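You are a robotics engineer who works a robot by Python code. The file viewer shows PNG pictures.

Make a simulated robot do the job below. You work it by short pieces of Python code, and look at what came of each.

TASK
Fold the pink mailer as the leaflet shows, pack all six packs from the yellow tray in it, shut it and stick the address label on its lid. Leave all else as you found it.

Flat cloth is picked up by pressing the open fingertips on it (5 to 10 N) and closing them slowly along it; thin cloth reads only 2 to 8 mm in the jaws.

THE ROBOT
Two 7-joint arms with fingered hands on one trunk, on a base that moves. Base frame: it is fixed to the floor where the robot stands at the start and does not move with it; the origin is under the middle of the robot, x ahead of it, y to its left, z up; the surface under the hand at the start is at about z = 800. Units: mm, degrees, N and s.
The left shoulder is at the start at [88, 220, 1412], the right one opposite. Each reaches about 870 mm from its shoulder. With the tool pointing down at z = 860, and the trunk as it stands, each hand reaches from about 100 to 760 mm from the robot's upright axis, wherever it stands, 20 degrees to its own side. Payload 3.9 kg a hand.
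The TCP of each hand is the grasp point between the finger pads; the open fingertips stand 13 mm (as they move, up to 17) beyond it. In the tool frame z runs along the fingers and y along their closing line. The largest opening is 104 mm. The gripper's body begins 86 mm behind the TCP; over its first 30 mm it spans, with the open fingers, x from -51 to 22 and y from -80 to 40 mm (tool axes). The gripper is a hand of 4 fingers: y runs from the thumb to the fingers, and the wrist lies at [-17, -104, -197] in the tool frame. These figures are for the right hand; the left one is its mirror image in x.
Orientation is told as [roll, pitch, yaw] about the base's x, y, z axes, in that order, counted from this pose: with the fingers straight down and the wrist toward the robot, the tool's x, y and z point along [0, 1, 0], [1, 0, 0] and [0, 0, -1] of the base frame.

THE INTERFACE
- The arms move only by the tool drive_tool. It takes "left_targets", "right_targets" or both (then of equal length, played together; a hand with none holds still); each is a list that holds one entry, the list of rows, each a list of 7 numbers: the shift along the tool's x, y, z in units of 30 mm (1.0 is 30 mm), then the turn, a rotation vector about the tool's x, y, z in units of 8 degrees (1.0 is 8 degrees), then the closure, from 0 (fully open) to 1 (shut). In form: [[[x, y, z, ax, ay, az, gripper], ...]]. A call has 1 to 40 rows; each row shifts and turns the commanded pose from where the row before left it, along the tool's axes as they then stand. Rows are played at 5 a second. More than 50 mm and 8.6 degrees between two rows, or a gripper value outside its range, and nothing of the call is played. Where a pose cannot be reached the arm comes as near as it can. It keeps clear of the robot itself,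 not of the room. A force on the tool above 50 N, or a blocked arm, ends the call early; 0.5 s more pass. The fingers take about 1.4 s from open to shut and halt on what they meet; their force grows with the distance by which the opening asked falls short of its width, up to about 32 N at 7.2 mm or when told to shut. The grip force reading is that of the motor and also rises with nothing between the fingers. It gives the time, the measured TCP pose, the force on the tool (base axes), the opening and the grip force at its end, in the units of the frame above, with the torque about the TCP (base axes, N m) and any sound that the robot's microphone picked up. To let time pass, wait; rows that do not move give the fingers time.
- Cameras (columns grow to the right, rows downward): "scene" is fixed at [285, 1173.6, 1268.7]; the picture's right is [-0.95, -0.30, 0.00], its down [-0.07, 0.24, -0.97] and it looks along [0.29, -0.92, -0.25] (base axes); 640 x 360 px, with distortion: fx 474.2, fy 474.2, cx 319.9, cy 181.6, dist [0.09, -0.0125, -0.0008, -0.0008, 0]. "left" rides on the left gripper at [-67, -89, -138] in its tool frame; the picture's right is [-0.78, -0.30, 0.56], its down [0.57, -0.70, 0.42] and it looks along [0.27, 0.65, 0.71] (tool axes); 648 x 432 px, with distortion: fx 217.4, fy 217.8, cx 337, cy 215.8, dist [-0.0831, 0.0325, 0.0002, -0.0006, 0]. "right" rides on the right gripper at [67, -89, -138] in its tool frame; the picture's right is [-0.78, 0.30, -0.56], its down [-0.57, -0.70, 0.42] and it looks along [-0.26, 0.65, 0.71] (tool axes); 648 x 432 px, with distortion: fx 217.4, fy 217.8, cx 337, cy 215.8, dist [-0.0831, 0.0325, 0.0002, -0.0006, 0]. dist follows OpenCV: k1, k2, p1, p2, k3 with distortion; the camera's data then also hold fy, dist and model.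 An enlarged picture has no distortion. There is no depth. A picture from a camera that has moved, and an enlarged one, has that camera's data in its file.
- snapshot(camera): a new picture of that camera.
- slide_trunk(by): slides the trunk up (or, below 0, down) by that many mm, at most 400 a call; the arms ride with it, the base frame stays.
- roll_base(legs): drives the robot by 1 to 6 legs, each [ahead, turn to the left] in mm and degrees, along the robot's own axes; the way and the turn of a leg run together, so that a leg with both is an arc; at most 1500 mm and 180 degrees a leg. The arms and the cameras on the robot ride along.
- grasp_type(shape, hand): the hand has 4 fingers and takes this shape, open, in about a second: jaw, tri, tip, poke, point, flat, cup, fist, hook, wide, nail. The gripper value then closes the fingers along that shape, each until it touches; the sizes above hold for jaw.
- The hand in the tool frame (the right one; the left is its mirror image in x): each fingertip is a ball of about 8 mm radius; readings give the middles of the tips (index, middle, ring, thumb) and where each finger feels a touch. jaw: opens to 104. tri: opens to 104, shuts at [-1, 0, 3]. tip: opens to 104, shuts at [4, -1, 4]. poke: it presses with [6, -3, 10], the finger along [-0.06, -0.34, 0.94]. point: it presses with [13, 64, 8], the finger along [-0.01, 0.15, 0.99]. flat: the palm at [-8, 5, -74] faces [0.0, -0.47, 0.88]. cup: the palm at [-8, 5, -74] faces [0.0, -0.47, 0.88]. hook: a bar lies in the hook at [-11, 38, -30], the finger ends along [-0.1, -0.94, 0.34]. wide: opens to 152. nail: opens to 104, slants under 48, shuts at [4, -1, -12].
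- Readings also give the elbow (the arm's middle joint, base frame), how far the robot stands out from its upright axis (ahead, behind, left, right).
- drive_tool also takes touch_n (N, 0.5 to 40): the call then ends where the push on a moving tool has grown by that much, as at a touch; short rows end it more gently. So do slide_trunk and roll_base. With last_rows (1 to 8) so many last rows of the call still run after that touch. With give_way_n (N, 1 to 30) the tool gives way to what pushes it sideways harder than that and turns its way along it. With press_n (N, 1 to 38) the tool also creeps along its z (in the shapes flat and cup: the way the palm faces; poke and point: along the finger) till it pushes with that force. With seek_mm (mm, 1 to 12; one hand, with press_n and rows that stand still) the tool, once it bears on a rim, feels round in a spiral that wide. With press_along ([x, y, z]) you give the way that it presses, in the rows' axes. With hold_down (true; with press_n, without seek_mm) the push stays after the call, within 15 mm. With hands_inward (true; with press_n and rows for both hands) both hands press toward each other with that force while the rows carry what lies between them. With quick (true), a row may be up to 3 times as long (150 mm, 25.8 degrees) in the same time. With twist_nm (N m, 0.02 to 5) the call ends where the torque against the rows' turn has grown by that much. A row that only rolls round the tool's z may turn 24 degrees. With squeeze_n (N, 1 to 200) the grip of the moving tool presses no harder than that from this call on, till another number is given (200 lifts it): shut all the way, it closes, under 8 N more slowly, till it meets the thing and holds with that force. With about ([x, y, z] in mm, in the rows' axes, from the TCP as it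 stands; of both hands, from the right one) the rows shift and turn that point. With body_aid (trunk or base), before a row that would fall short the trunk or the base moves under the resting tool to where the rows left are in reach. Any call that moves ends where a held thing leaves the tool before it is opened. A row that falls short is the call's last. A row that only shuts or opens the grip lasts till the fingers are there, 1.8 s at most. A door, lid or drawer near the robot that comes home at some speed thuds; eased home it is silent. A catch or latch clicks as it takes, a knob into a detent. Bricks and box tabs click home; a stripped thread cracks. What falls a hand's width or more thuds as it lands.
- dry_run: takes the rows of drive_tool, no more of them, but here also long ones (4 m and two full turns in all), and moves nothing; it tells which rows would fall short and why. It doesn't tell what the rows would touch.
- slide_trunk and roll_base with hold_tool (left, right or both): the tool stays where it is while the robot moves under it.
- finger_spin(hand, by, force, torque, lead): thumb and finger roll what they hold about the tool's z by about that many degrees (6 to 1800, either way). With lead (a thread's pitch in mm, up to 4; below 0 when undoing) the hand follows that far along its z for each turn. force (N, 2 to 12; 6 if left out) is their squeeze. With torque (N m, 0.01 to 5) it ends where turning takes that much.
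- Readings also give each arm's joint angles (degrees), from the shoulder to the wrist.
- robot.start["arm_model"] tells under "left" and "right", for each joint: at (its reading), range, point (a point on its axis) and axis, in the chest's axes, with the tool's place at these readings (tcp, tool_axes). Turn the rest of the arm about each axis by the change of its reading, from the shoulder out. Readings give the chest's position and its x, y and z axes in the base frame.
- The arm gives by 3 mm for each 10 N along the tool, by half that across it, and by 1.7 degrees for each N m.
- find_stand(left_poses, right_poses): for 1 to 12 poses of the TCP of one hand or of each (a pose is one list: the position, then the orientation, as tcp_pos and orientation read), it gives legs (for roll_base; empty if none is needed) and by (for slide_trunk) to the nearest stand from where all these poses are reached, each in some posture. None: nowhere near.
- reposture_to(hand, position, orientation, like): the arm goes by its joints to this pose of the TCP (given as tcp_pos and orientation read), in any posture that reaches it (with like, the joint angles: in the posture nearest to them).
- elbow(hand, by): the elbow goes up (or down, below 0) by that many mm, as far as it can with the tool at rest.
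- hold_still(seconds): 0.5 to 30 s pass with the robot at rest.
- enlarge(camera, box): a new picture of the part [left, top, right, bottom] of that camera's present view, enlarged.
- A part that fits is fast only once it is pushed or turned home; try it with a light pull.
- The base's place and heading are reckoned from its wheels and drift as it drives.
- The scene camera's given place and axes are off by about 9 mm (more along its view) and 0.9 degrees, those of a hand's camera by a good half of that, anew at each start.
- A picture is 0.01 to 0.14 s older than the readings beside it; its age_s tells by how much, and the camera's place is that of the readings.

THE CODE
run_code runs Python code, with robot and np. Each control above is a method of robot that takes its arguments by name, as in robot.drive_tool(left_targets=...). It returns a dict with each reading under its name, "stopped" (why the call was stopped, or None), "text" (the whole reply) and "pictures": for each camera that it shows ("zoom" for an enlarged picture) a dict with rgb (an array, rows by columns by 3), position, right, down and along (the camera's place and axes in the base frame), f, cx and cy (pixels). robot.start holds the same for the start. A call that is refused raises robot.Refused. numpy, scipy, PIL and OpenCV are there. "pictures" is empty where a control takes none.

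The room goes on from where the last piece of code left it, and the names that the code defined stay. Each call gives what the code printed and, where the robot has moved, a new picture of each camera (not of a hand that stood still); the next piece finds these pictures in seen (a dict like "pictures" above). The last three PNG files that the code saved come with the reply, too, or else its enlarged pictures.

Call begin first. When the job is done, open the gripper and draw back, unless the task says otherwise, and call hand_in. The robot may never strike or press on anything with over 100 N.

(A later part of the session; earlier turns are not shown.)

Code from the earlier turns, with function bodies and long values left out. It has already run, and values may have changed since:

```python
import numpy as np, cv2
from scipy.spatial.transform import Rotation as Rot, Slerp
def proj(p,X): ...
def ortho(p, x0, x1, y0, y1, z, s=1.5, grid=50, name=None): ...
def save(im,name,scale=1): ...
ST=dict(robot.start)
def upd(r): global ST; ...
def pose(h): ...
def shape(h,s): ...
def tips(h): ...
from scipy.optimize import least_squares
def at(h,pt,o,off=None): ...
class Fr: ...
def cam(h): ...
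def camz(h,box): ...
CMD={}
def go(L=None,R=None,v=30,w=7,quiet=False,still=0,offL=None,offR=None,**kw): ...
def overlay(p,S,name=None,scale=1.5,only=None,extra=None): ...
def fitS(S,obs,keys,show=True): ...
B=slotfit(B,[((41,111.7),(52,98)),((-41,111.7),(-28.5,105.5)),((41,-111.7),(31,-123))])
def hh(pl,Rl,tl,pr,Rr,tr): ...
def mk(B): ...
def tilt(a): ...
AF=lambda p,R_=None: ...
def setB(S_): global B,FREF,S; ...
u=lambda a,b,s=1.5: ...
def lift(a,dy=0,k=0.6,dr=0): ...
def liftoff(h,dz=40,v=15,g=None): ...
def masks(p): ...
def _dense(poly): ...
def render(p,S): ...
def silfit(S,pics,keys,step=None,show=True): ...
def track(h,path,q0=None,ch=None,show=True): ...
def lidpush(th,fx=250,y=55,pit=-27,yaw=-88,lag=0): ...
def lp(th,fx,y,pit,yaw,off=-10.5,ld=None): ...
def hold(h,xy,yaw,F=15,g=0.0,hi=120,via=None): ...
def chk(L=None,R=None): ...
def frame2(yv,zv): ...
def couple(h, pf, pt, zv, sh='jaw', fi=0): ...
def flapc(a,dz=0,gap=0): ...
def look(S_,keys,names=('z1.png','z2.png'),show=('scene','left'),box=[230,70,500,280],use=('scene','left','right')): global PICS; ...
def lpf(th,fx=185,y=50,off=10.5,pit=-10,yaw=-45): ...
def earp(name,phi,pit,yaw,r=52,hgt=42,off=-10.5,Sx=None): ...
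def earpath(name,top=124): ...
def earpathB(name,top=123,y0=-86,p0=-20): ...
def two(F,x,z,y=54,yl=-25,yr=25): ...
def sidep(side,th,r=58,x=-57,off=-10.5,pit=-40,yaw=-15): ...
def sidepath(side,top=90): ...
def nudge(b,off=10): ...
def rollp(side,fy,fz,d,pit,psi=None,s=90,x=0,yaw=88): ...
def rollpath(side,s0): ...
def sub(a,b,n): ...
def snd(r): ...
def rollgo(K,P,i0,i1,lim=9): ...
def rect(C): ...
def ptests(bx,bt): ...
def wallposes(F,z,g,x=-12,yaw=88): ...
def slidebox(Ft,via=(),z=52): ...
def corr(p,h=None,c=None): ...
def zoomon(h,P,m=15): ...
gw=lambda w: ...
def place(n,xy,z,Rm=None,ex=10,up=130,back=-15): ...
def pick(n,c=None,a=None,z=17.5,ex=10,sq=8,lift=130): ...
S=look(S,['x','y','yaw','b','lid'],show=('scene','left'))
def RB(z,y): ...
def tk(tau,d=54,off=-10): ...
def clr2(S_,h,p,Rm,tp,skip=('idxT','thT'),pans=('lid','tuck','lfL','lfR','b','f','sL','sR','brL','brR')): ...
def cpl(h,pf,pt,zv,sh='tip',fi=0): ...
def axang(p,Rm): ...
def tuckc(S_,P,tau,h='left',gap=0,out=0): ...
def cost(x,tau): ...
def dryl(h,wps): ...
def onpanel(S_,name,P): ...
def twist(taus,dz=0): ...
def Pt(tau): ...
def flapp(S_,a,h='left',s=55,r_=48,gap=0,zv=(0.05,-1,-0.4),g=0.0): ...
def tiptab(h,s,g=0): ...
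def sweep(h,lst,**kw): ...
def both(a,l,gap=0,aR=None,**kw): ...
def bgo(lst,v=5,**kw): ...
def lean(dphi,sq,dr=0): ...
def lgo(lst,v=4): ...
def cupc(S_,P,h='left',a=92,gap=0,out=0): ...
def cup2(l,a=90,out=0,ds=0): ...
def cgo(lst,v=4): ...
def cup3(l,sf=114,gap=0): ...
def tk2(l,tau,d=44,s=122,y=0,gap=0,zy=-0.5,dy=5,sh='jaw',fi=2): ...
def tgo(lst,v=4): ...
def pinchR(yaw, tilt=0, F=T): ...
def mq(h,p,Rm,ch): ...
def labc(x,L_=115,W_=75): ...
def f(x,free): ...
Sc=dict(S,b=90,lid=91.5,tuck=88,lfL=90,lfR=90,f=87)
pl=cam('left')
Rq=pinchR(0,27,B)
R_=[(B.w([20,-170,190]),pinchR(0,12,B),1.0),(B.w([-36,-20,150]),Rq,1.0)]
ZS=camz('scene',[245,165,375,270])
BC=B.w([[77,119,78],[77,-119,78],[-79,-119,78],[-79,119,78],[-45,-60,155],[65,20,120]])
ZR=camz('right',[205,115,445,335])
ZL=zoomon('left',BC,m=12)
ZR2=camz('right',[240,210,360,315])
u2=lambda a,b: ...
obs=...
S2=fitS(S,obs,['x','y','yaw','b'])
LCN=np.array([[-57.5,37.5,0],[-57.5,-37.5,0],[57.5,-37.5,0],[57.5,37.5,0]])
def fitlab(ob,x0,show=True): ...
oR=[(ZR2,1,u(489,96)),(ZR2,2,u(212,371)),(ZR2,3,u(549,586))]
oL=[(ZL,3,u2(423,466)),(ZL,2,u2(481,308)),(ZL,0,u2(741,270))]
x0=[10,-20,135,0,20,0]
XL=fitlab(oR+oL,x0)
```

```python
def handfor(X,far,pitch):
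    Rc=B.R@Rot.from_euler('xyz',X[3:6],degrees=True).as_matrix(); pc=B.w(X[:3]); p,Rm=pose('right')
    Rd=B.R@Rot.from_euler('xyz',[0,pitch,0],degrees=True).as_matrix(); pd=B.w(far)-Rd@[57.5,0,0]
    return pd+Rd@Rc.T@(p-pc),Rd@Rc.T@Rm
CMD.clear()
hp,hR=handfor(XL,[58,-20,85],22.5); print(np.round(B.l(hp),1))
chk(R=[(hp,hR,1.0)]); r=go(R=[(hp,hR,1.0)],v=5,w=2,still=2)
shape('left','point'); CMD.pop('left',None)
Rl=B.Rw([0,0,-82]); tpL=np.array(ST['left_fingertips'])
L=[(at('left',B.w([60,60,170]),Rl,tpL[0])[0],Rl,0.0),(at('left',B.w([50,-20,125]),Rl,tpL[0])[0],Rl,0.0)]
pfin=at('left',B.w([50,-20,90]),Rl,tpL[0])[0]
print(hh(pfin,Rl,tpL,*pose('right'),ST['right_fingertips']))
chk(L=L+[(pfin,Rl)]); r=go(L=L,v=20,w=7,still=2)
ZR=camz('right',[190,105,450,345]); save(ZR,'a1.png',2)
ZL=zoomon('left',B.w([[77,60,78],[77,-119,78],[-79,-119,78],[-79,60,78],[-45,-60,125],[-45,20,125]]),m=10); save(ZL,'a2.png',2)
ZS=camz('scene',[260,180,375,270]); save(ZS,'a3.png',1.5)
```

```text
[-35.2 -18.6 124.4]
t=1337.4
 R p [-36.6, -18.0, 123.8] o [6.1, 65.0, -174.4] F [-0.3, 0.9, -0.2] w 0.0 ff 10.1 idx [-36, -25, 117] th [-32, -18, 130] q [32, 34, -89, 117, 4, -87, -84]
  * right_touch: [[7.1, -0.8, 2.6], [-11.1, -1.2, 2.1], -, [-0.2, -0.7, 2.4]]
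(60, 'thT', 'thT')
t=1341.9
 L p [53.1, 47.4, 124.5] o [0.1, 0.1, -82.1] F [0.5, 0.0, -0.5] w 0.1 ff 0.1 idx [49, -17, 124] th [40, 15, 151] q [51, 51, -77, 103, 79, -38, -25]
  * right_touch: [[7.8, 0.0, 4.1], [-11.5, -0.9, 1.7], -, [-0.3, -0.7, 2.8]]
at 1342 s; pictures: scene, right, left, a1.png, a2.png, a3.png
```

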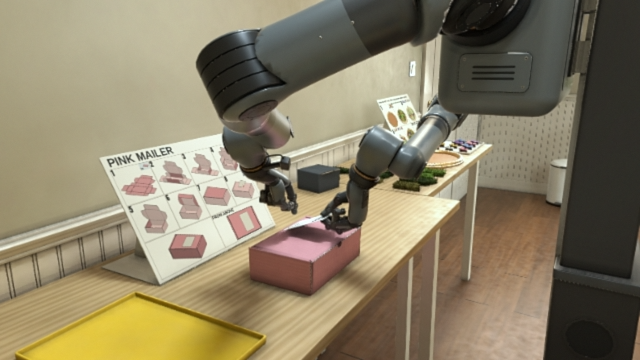

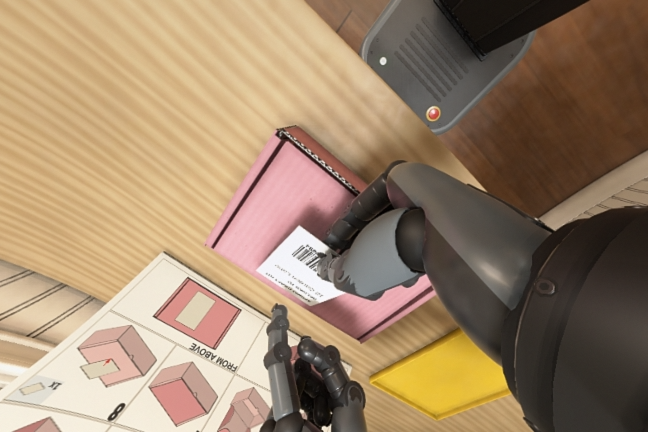

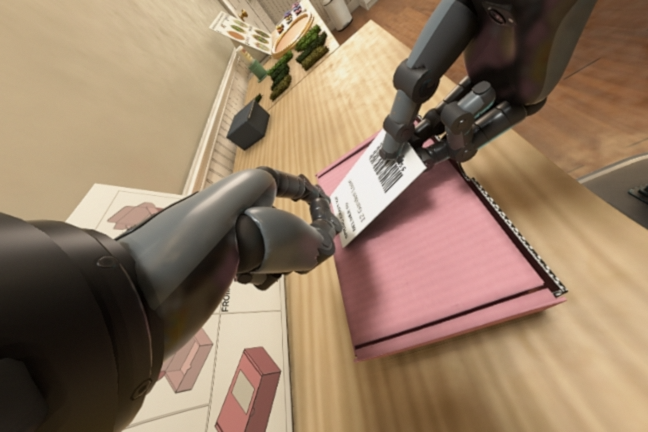

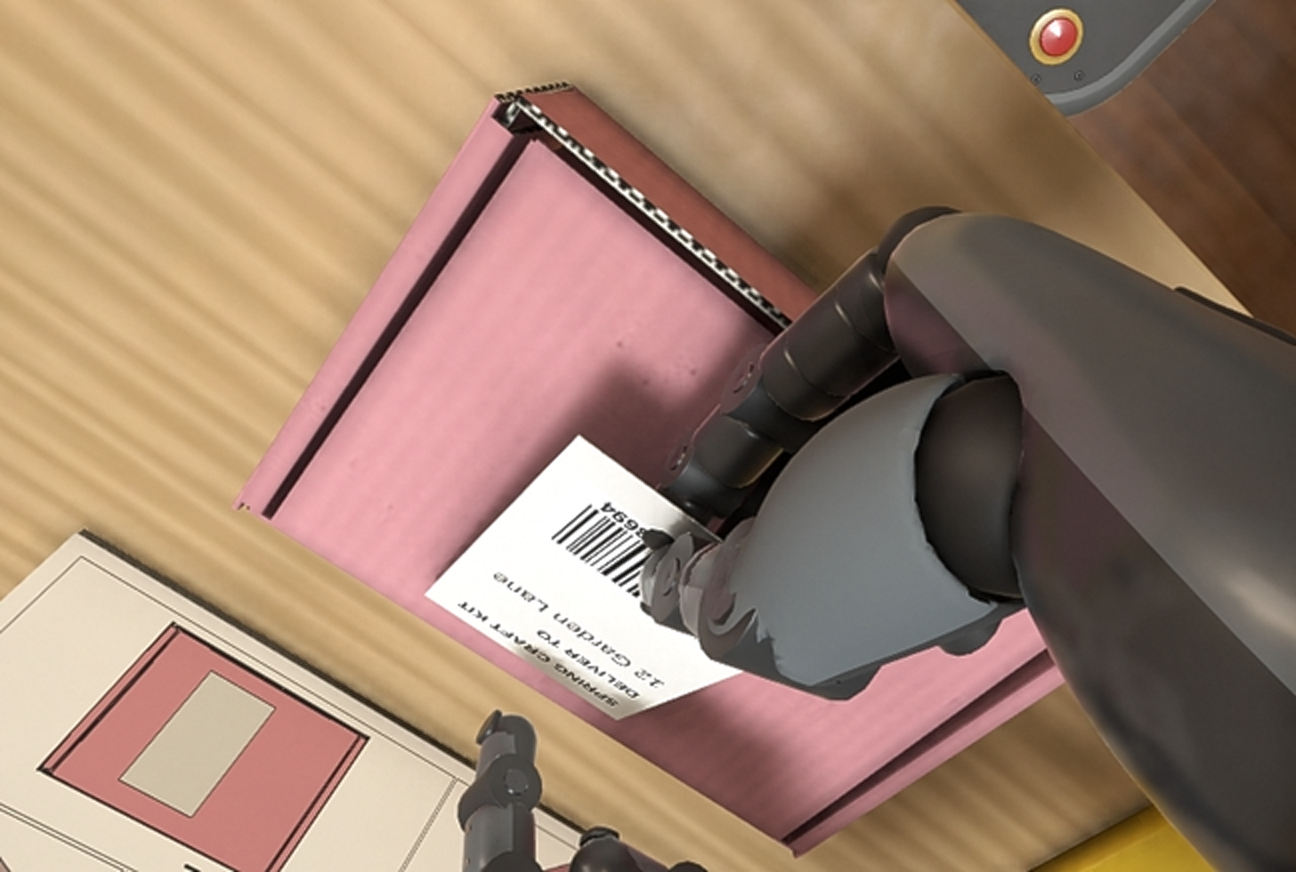

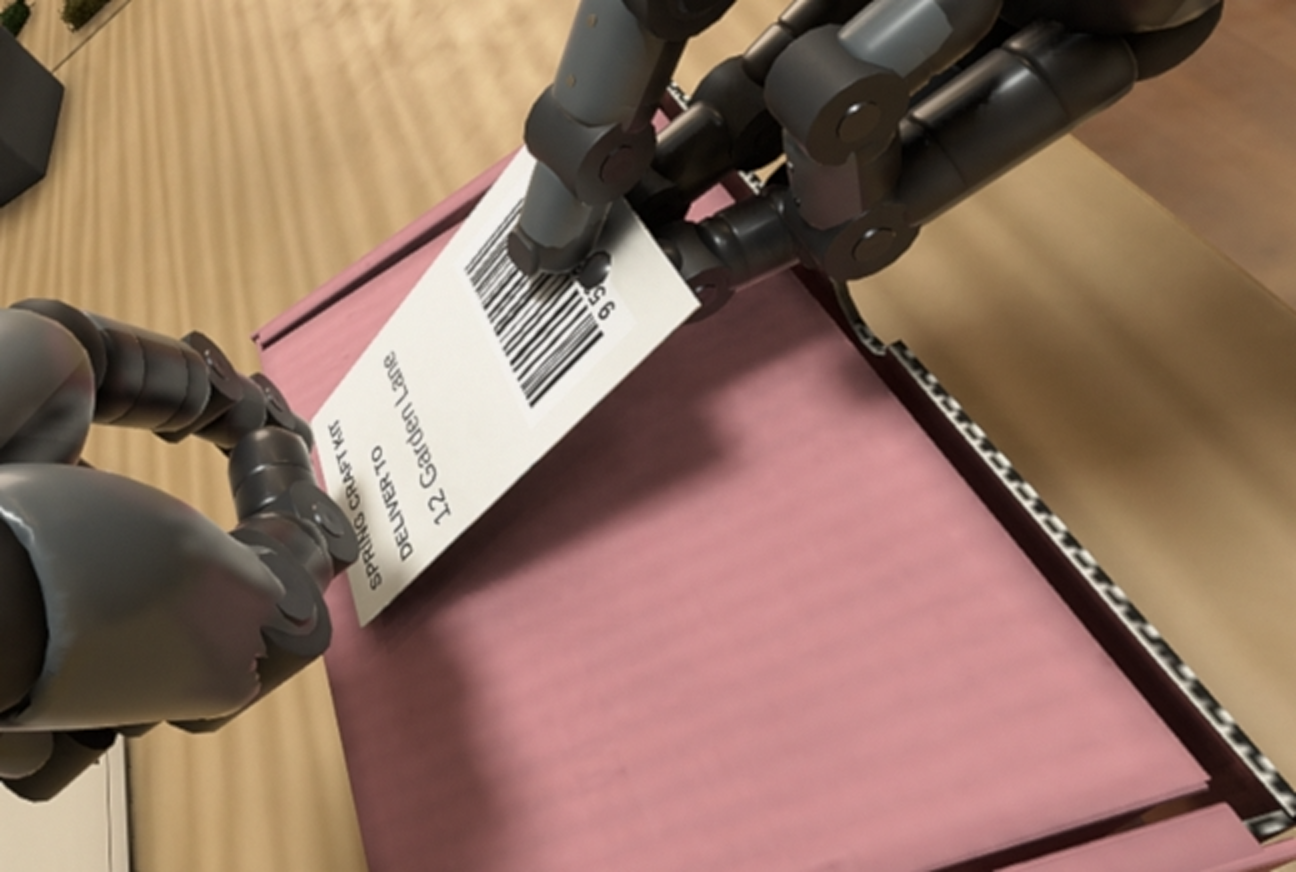

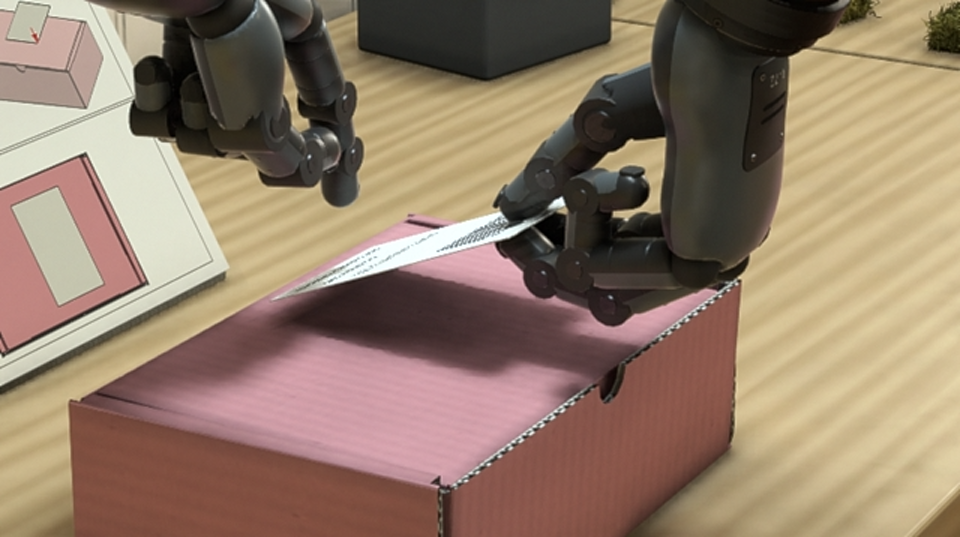

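```python
import inspect
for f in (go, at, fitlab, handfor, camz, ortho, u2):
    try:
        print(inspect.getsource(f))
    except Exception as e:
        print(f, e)
print(pose('right'), pose('left'))
r=robot.hold_still(seconds=0.5); print(r['text'])
```

```text
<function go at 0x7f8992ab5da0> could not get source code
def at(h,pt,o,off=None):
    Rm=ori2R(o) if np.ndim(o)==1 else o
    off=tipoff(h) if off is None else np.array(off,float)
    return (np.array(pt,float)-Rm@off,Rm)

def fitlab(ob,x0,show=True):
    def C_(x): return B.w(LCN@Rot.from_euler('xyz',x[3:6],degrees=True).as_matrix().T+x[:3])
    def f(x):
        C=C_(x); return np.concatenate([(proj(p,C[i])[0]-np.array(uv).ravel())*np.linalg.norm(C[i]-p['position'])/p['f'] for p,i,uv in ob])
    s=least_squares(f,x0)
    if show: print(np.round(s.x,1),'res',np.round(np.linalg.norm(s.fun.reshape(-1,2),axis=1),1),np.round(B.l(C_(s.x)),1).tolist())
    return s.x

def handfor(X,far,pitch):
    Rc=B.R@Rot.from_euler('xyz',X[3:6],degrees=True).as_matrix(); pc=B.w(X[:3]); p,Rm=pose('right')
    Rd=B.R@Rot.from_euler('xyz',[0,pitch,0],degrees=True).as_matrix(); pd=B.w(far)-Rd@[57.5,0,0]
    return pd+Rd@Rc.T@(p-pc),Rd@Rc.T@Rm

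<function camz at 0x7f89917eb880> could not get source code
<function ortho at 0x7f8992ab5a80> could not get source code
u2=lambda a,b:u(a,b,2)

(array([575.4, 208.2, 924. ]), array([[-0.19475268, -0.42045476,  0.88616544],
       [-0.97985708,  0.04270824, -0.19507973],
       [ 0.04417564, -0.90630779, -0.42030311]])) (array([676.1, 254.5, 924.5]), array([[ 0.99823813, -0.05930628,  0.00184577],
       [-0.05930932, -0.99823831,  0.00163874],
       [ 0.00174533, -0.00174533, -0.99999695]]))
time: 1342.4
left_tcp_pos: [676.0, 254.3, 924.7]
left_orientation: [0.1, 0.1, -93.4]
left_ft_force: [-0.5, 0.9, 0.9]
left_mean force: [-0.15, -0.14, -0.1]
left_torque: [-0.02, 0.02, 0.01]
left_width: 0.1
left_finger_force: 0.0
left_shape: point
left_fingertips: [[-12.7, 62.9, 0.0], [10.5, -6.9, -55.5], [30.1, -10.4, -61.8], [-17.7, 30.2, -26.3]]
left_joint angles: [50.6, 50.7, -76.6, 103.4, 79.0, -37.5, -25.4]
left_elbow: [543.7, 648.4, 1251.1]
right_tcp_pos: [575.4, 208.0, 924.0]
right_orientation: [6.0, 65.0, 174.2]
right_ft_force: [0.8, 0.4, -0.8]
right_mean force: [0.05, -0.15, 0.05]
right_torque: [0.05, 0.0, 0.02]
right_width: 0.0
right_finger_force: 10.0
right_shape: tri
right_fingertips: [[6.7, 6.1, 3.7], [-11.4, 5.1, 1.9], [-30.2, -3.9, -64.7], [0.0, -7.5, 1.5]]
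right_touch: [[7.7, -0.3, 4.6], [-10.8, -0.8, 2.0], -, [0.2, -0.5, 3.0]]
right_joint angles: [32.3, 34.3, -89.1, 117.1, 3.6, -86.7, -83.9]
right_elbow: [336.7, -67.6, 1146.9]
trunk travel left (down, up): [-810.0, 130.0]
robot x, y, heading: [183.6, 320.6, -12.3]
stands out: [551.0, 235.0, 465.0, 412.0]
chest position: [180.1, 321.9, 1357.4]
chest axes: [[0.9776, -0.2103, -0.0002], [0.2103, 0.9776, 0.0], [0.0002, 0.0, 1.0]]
at 1342 s; pictures: scene
```

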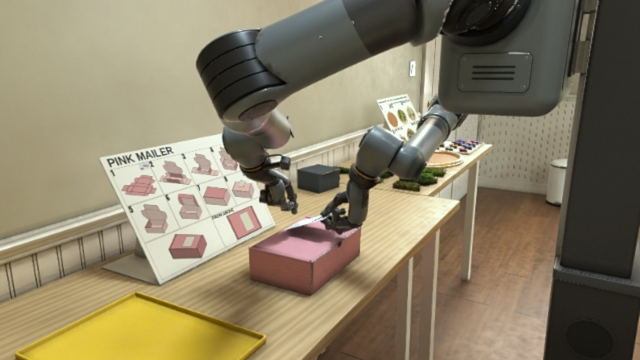

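```python
XL=fitlab([(ZR,1,u2(579,436)),(ZR,2,u2(425,594)),(ZR,3,u2(618,720)),(ZL,0,u2(700,305)),(ZL,3,u2(361,627)),(ZL,2,u2(311,423))],[5,-20,107,0,22.5,0])
print(LCN)
pl=cam('left'); pr=cam('right')
save(pl,'l.png',2); save(pr,'r.png',2)
zs=camz('scene',[240,180,380,305]); save(zs,'s.png',1)
```

```text
[  4.7 -19.  108.1   1.3  23.7   0.3] res [0.5 0.6 0.7 1.1 1.3 0.3] [[-47.8, 18.2, 132.0], [-48.1, -56.8, 130.4], [57.2, -56.2, 84.3], [57.5, 18.8, 85.8]]
[[-57.5  37.5   0. ]
 [-57.5 -37.5   0. ]
 [ 57.5 -37.5   0. ]
 [ 57.5  37.5   0. ]]
at 1342 s; pictures: l.png, r.png, s.png
```

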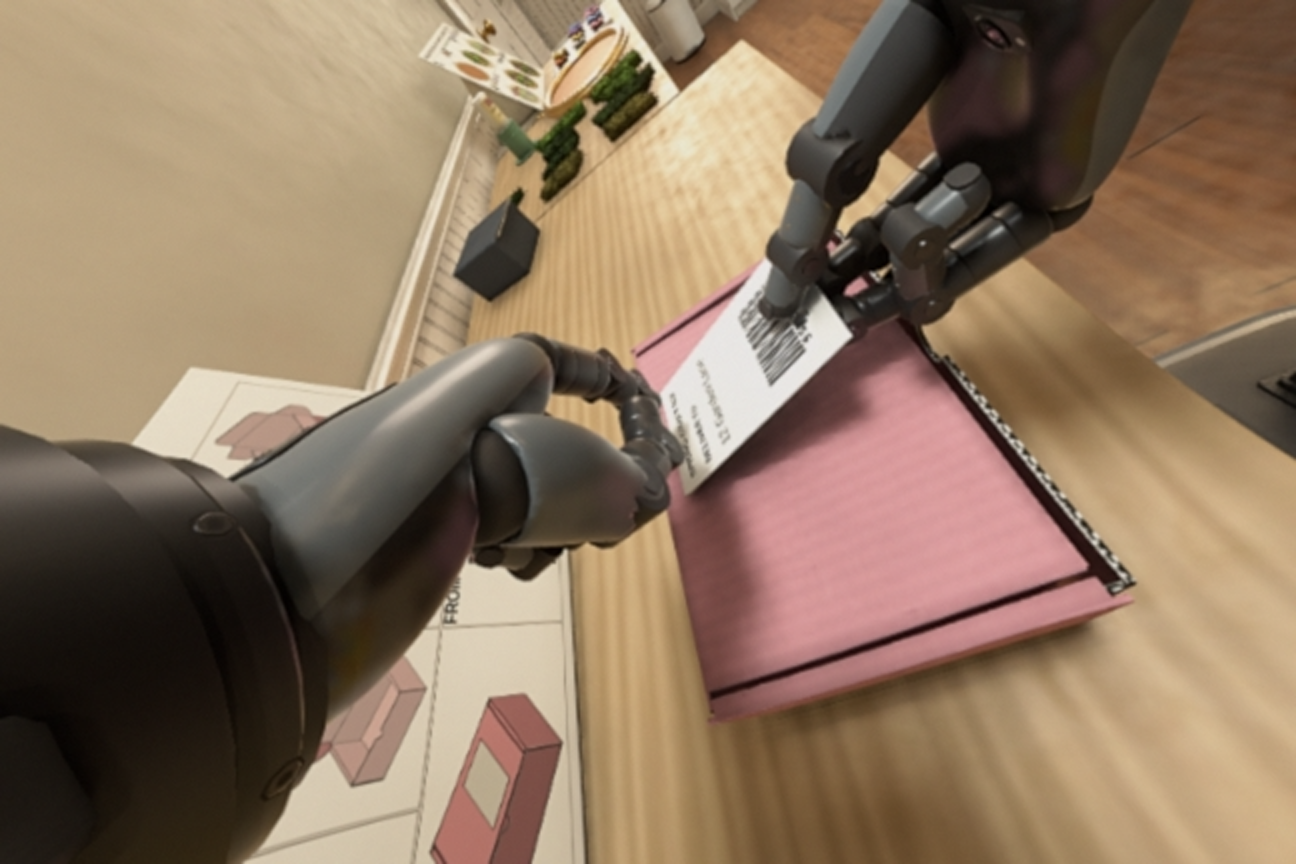

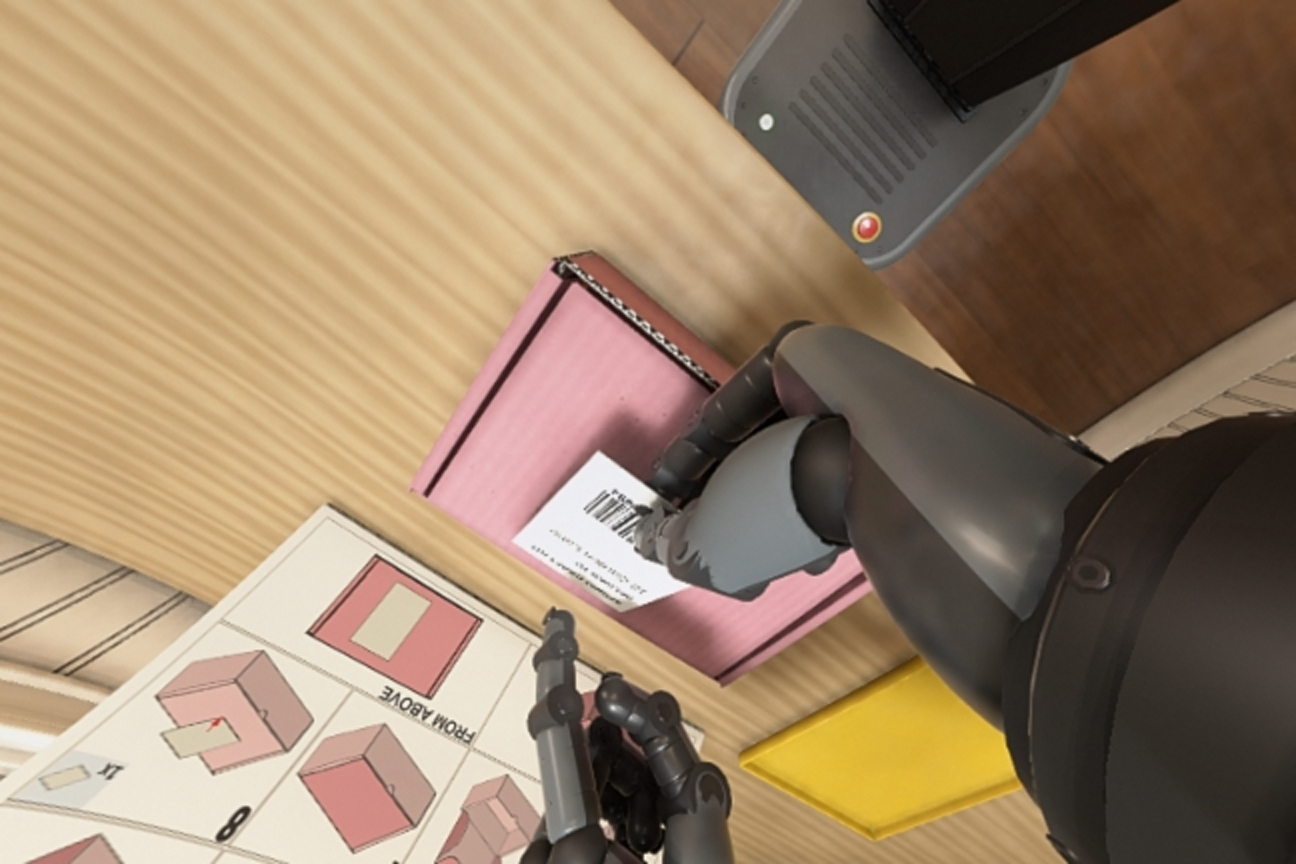

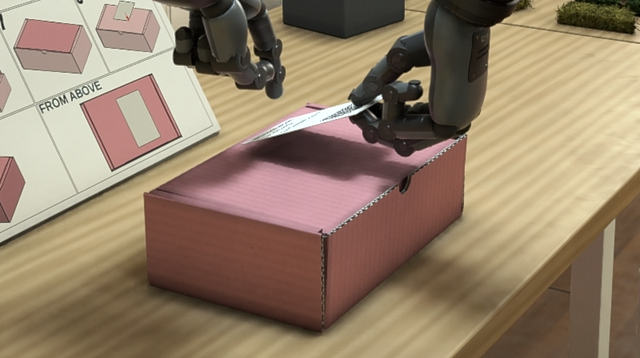

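```python
CMD.clear()
p,Rm=pose('right')
p2=p+B.R@np.array([0.7,-1.0,-6.0])
r=go(R=[(p2,Rm,1.0)],v=10,touch_n=3,still=2)
print(B.l(pose('right')[0]))
r=robot.hold_still(seconds=0.6); print(r['right_mean force'] if 'right_mean force' in r else r['text'])
zs=camz('scene',[290,195,380,260]); save(zs,'s.png',1)
zl=zoomon('left',B.w(np.array([[-70,30,80],[70,30,80],[70,-70,80],[-70,-70,130]])),20); save(zl,'l.png',2)
```

```text
t=1343.2
 R p [-35.2, -19.6, 118.5] o [6.0, 65.0, -174.5] F [-1.0, -0.3, 0.8] w 0.0 ff 10.0 idx [-34, -27, 112] th [-31, -19, 125] q [32, 34, -89, 116, 3, -86, -84]
  * right_touch: [[7.7, 0.3, 3.9], [-11.3, -0.8, 1.8], -, [-0.2, -1.6, 3.2]]
[-35.16147071 -19.62339622 118.5       ]
[-0.15, -0.24, 0.18]
at 1344 s; pictures: scene, right, s.png, l.png
```

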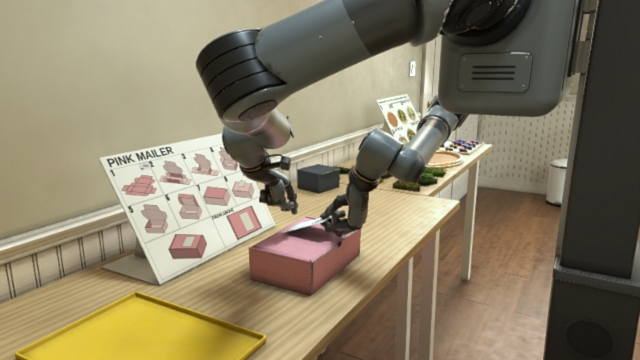

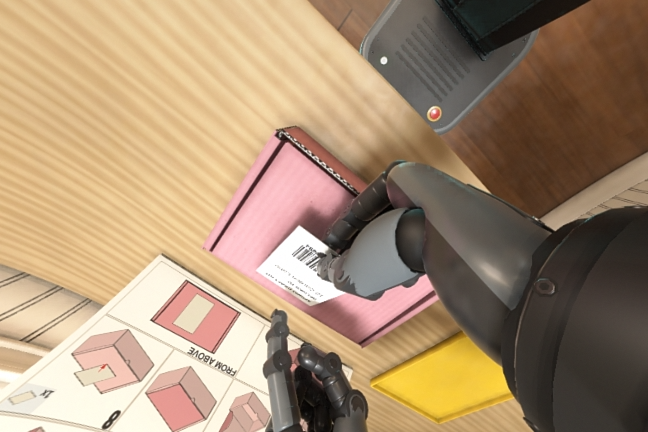

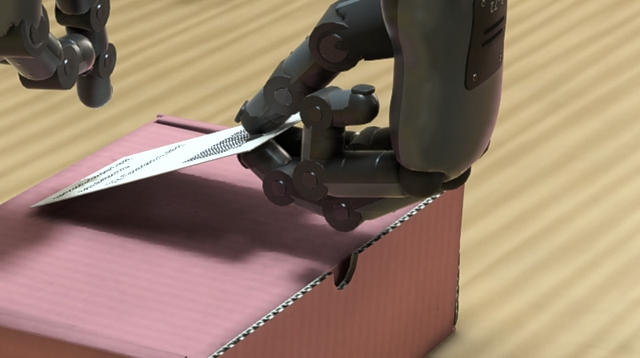

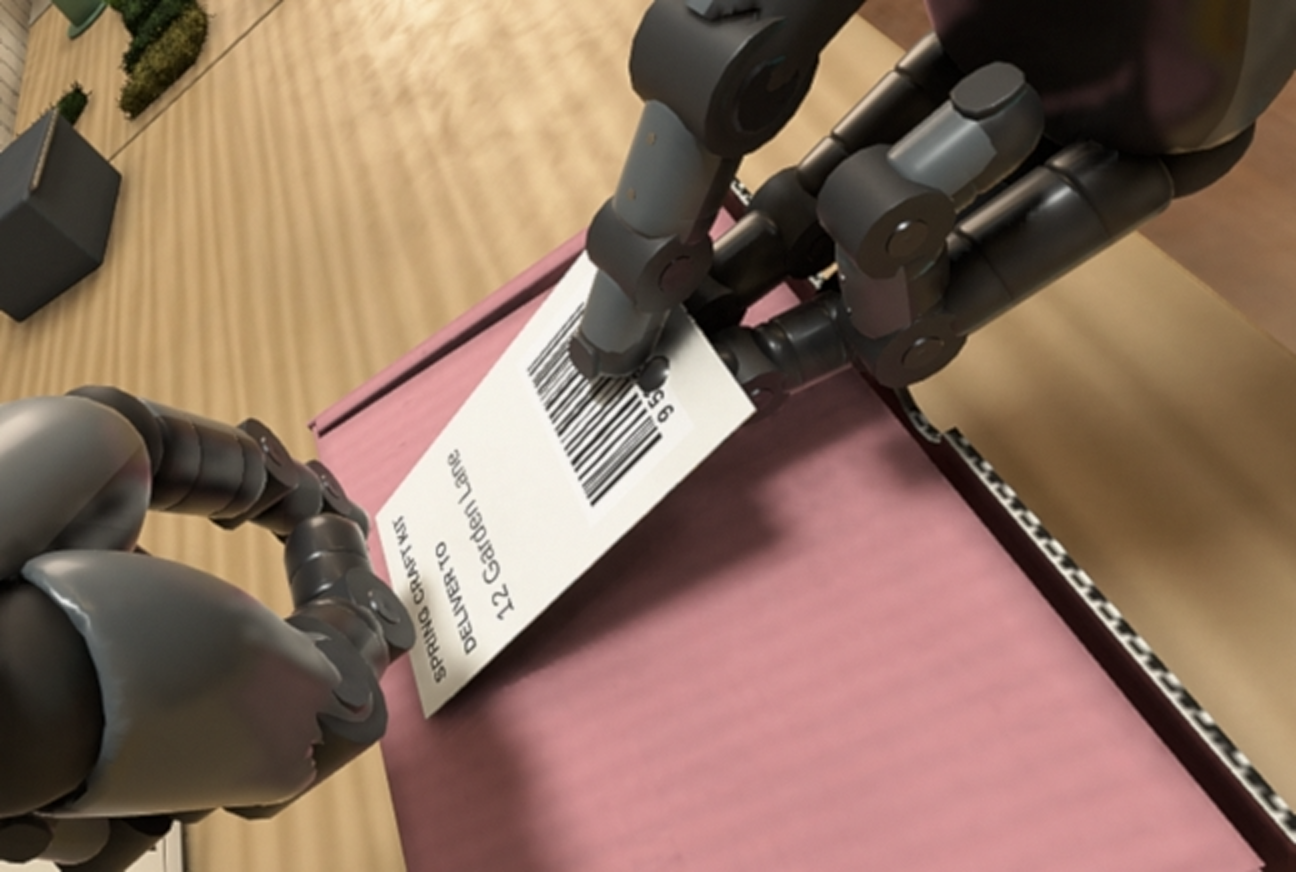

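```python
CMD.clear()
p,Rm=pose('right')
r=go(R=[(p+np.array([0,0,-1.7]),Rm,1.0)],v=10,touch_n=3,still=2)
CMD.clear()
pL=at('left',B.w([49,-20,97]),Rl,tpL[0])
r=go(L=[(pL[0],pL[1],None)],v=25,touch_n=2,still=2)
print(B.l(tips('left')[0]) if True else '')
zs=camz('scene',[275,190,375,260]); save(zs,'s.png',1)
zr=zoomon('right',B.w(np.array([[-30,30,80],[80,30,80],[80,-70,80],[-30,-70,130]])),20); save(zr,'r.png',2)
```

```text
t=1344.6
 R p [-34.7, -19.6, 116.6] o [6.1, 65.0, -174.5] F [-0.3, -0.5, -0.2] w 0.0 ff 9.6 idx [-34, -27, 110] th [-30, -19, 123] q [32, 34, -89, 116, 3, -86, -84]
  * right_touch: [[8.1, 1.1, 4.2], [-10.9, -0.9, 2.1], -, [0.1, -0.8, 3.1]]
t=1346.3
 L p [52.0, 47.2, 96.7] o [0.1, 0.1, -82.1] F [0.1, -0.1, 0.5] w 0.1 ff 0.1 idx [48, -17, 97] th [39, 15, 123] q [49, 48, -78, 99, 78, -36, -28]
  * right_touch: [[8.3, -0.2, 3.9], [-10.9, -1.3, 1.6], -, [0.0, -1.2, 2.9]]
[ 48.10812489 -16.85925337  96.56805321]
at 1346 s; pictures: scene, left, s.png, r.png
```

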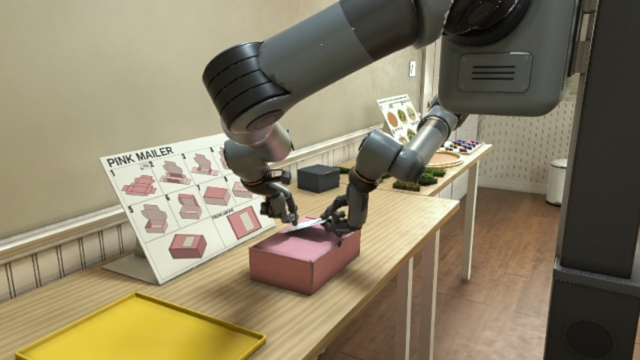

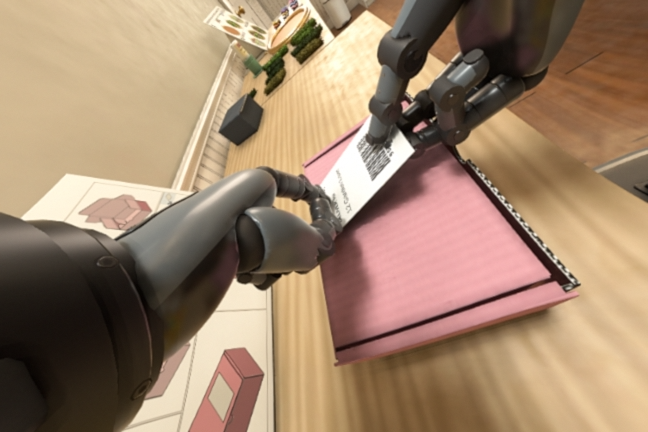

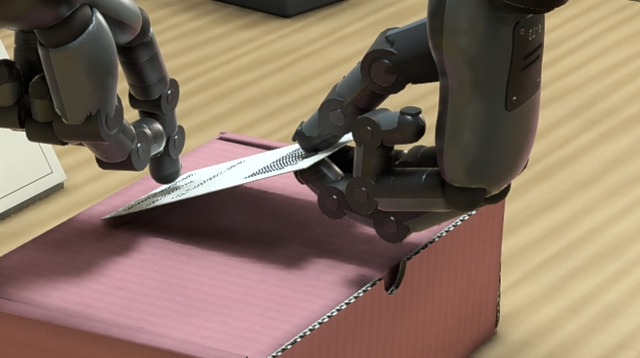

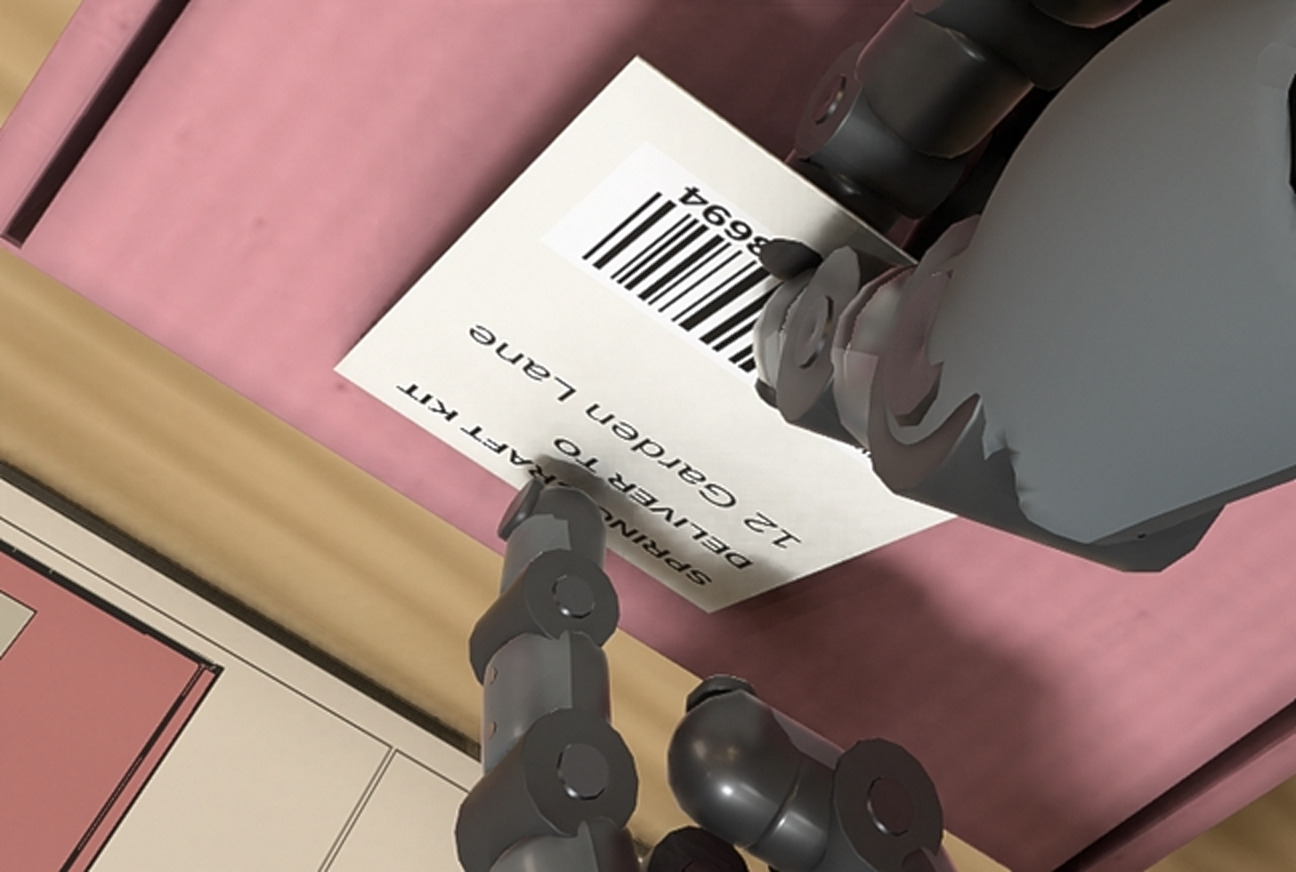

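```python
CMD.clear()
p,Rm=pose('left')
r=go(L=[(p+B.R@np.array([1.0,-2.5,-4.0]),Rm,None)],v=10,touch_n=1.5,still=1)
CMD.clear()
z=[0,0,0,0,0,0,1.0]
r=robot.drive_tool(left_targets=[[z]*10],press_n=2,press_along=[0,0,1],hold_down=True)
print(r['text'][:900]); upd(r)
print(B.l(tips('left')[0]))
zs=camz('scene',[275,190,375,260]); save(zs,'s.png',1)
zr=zoomon('right',B.w(np.array([[-30,30,80],[80,30,80],[80,-70,80],[-30,-70,130]])),20); save(zr,'r.png',2)
```

```text
t=1347.0
 L p [52.2, 44.9, 91.7] o [0.1, 0.1, -82.1] F [0.3, 0.6, -0.1] w 0.1 ff 0.0 idx [48, -19, 92] th [39, 12, 118] q [49, 47, -78, 98, 78, -35, -28]
  * right_touch: [[6.8, 0.9, 4.4], [-11.1, -1.7, 1.4], -, [0.0, -1.5, 2.4]]
time: 1354.1
left_tcp_pos: [675.1, 251.8, 890.3]
left_orientation: [-0.1, -0.4, -93.2]
left_ft_force: [1.2, -0.6, 1.5]
left_mean force: [0.37, -0.25, 2.19]
left_still pressing with: 2
left_torque: [-0.14, 0.06, 0.05]
left_width: 0.1
left_finger_force: 0.2
left_shape: point
left_fingertips: [[-12.7, 62.9, 0.0], [10.5, -6.9, -55.5], [30.1, -10.4, -61.8], [-17.7, 30.2, -26.3]]
left_touch: [[-17.4, 66.7, 6.7], -, -, -]
left_joint angles: [48.3, 46.9, -77.5, 98.0, 78.8, -35.1, -28.5]
left_elbow: [540.8, 634.6, 1238.3]
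right_tcp_pos: [576.5, 206.2, 916.7]
right_orientation: [6.1, 65.0, 174.3]
right_ft_force: [0.1, 0.3, -0.3]
right_mean force: [-0.67, 0.16, -0.18]
right_torque: [0.0, -0.01, 0.0]
right_width: 0.0
right_finger_force: 10.1
right_shape: tri
right_fingertips: [[6.7, 6.1, 3.7], [-11.4, 5.1, 1.9], [-30.2, -3.9, -64.7], [-0.4, -7.1, 2.8]]
right_touch: [[7.3, 0.3, 3.4], [-11.0, -0.5, 1.
[ 48.95958564 -19.49881119  90.7612864 ]
at 1354 s; pictures: scene, left, s.png, r.png
```

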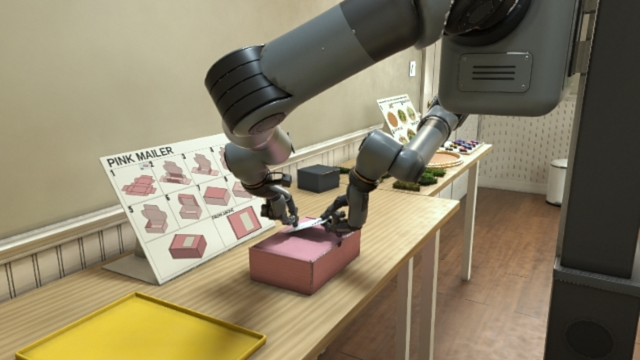

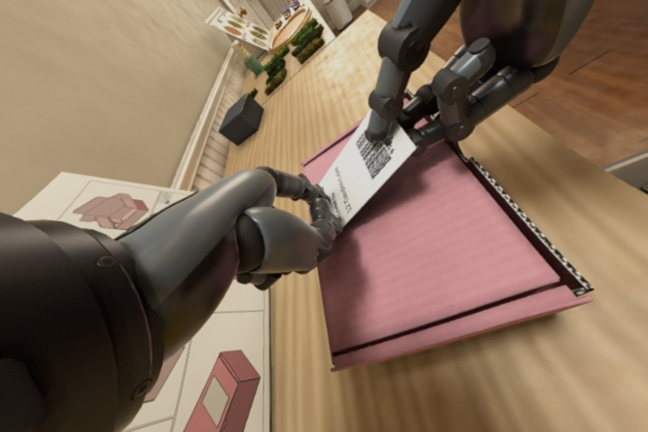

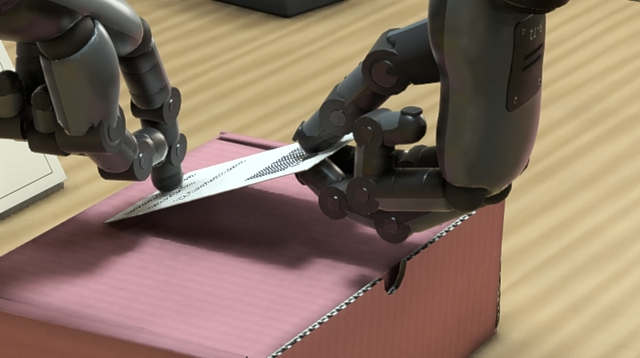

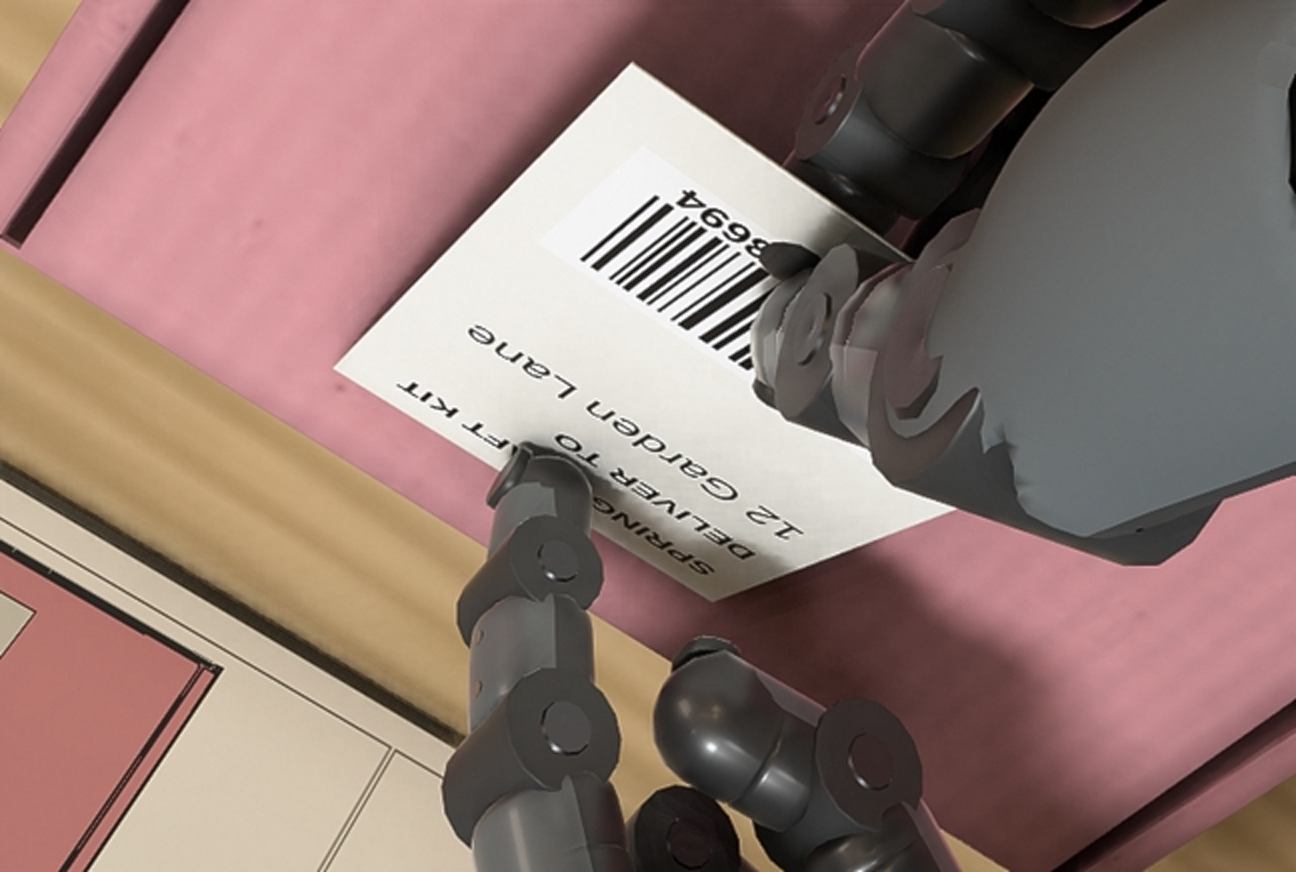

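```python
CMD.clear()
p,Rm=pose('right')
r=go(R=[(p+B.R@np.array([0,0,2.0]),Rm,0.95),(p+B.R@np.array([0,0,4.0]),Rm,0.88)],v=10,still=3,squeeze_n=200)
print([k for k in r if 'press' in k], r.get('left_still pressing with'))
zs=camz('scene',[275,190,375,260]); save(zs,'s.png',1)
zl=zoomon('left',B.w(np.array([[-70,30,80],[70,30,80],[70,-70,80],[-70,-70,130]])),20); save(zl,'l.png',2)
```

```text
t=1355.6
 R p [-34.7, -20.0, 121.5] o [6.0, 65.0, -174.5] F [0.0, -0.2, 0.3] w 12.3 ff 0.1 idx [-38, -29, 107] th [-25, -19, 134] q [32, 34, -89, 116, 4, -86, -84]
  * left_touch: [[-17.6, 66.2, 6.3], -, -, -]
['left_still pressing with'] 2
at 1356 s; pictures: scene, right, left, s.png, l.png
```

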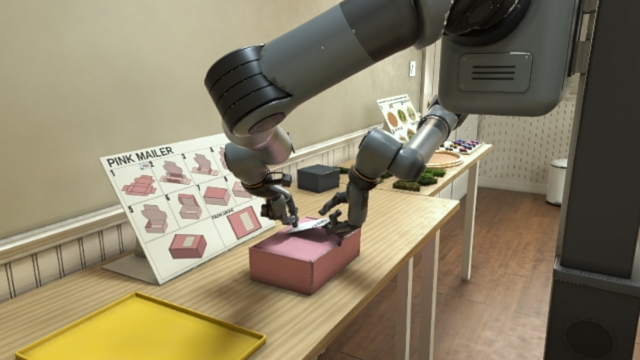

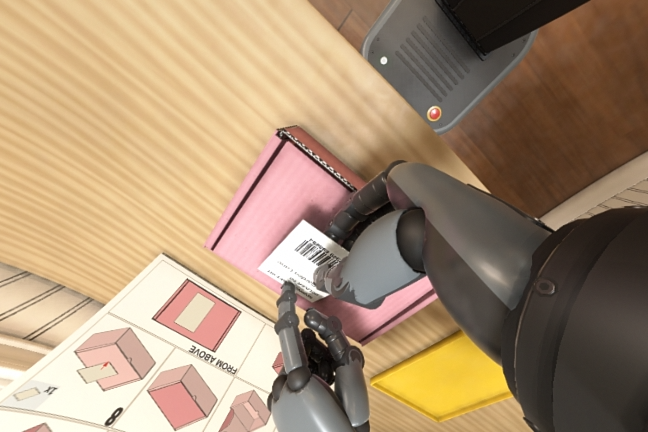

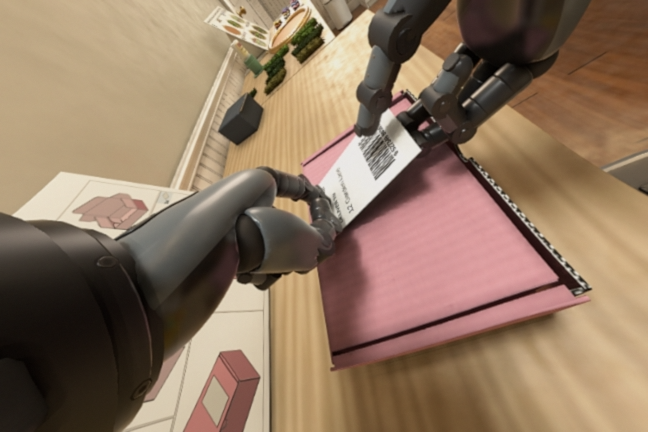

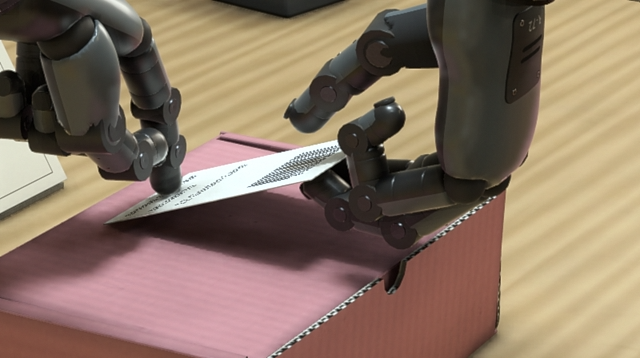

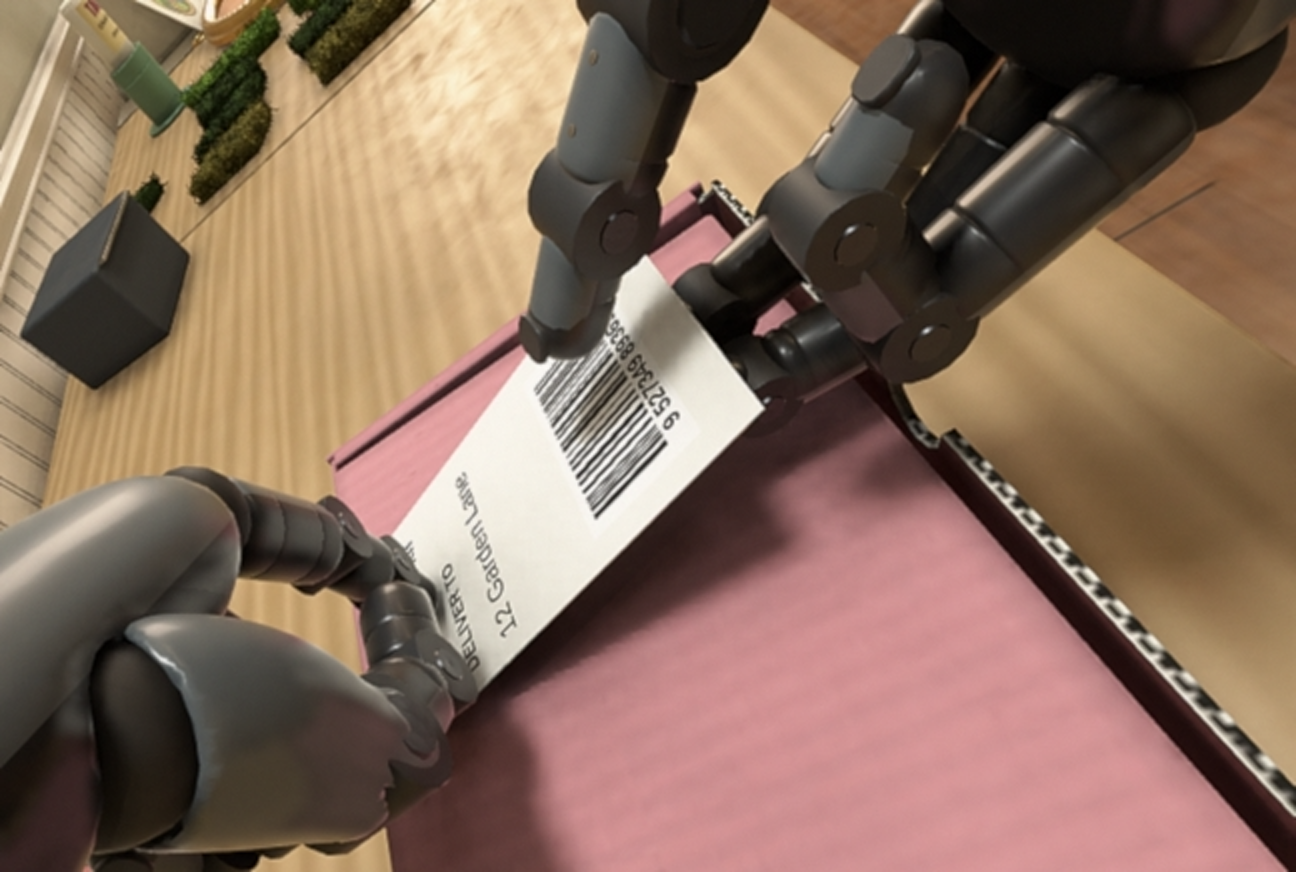

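```python
CMD.clear()
p,Rm=pose('right')
r=go(R=[(p+B.R@np.array([-22,0,0.5]),Rm,0.88)],v=10,touch_n=3,still=1)
zs=camz('scene',[275,190,375,260]); save(zs,'s.png',1)
zl=zoomon('left',B.w(np.array([[-70,30,80],[70,30,80],[70,-70,80],[-70,-70,130]])),20); save(zl,'l.png',2)
```

```text
t=1357.0
 R p [-56.5, -20.4, 121.0] o [6.0, 65.0, -174.5] F [-0.4, -0.1, 0.3] w 12.0 ff 0.0 idx [-60, -29, 107] th [-47, -20, 133] q [31, 35, -91, 119, 1, -88, -82]
at 1357 s; pictures: scene, right, s.png, l.png
```

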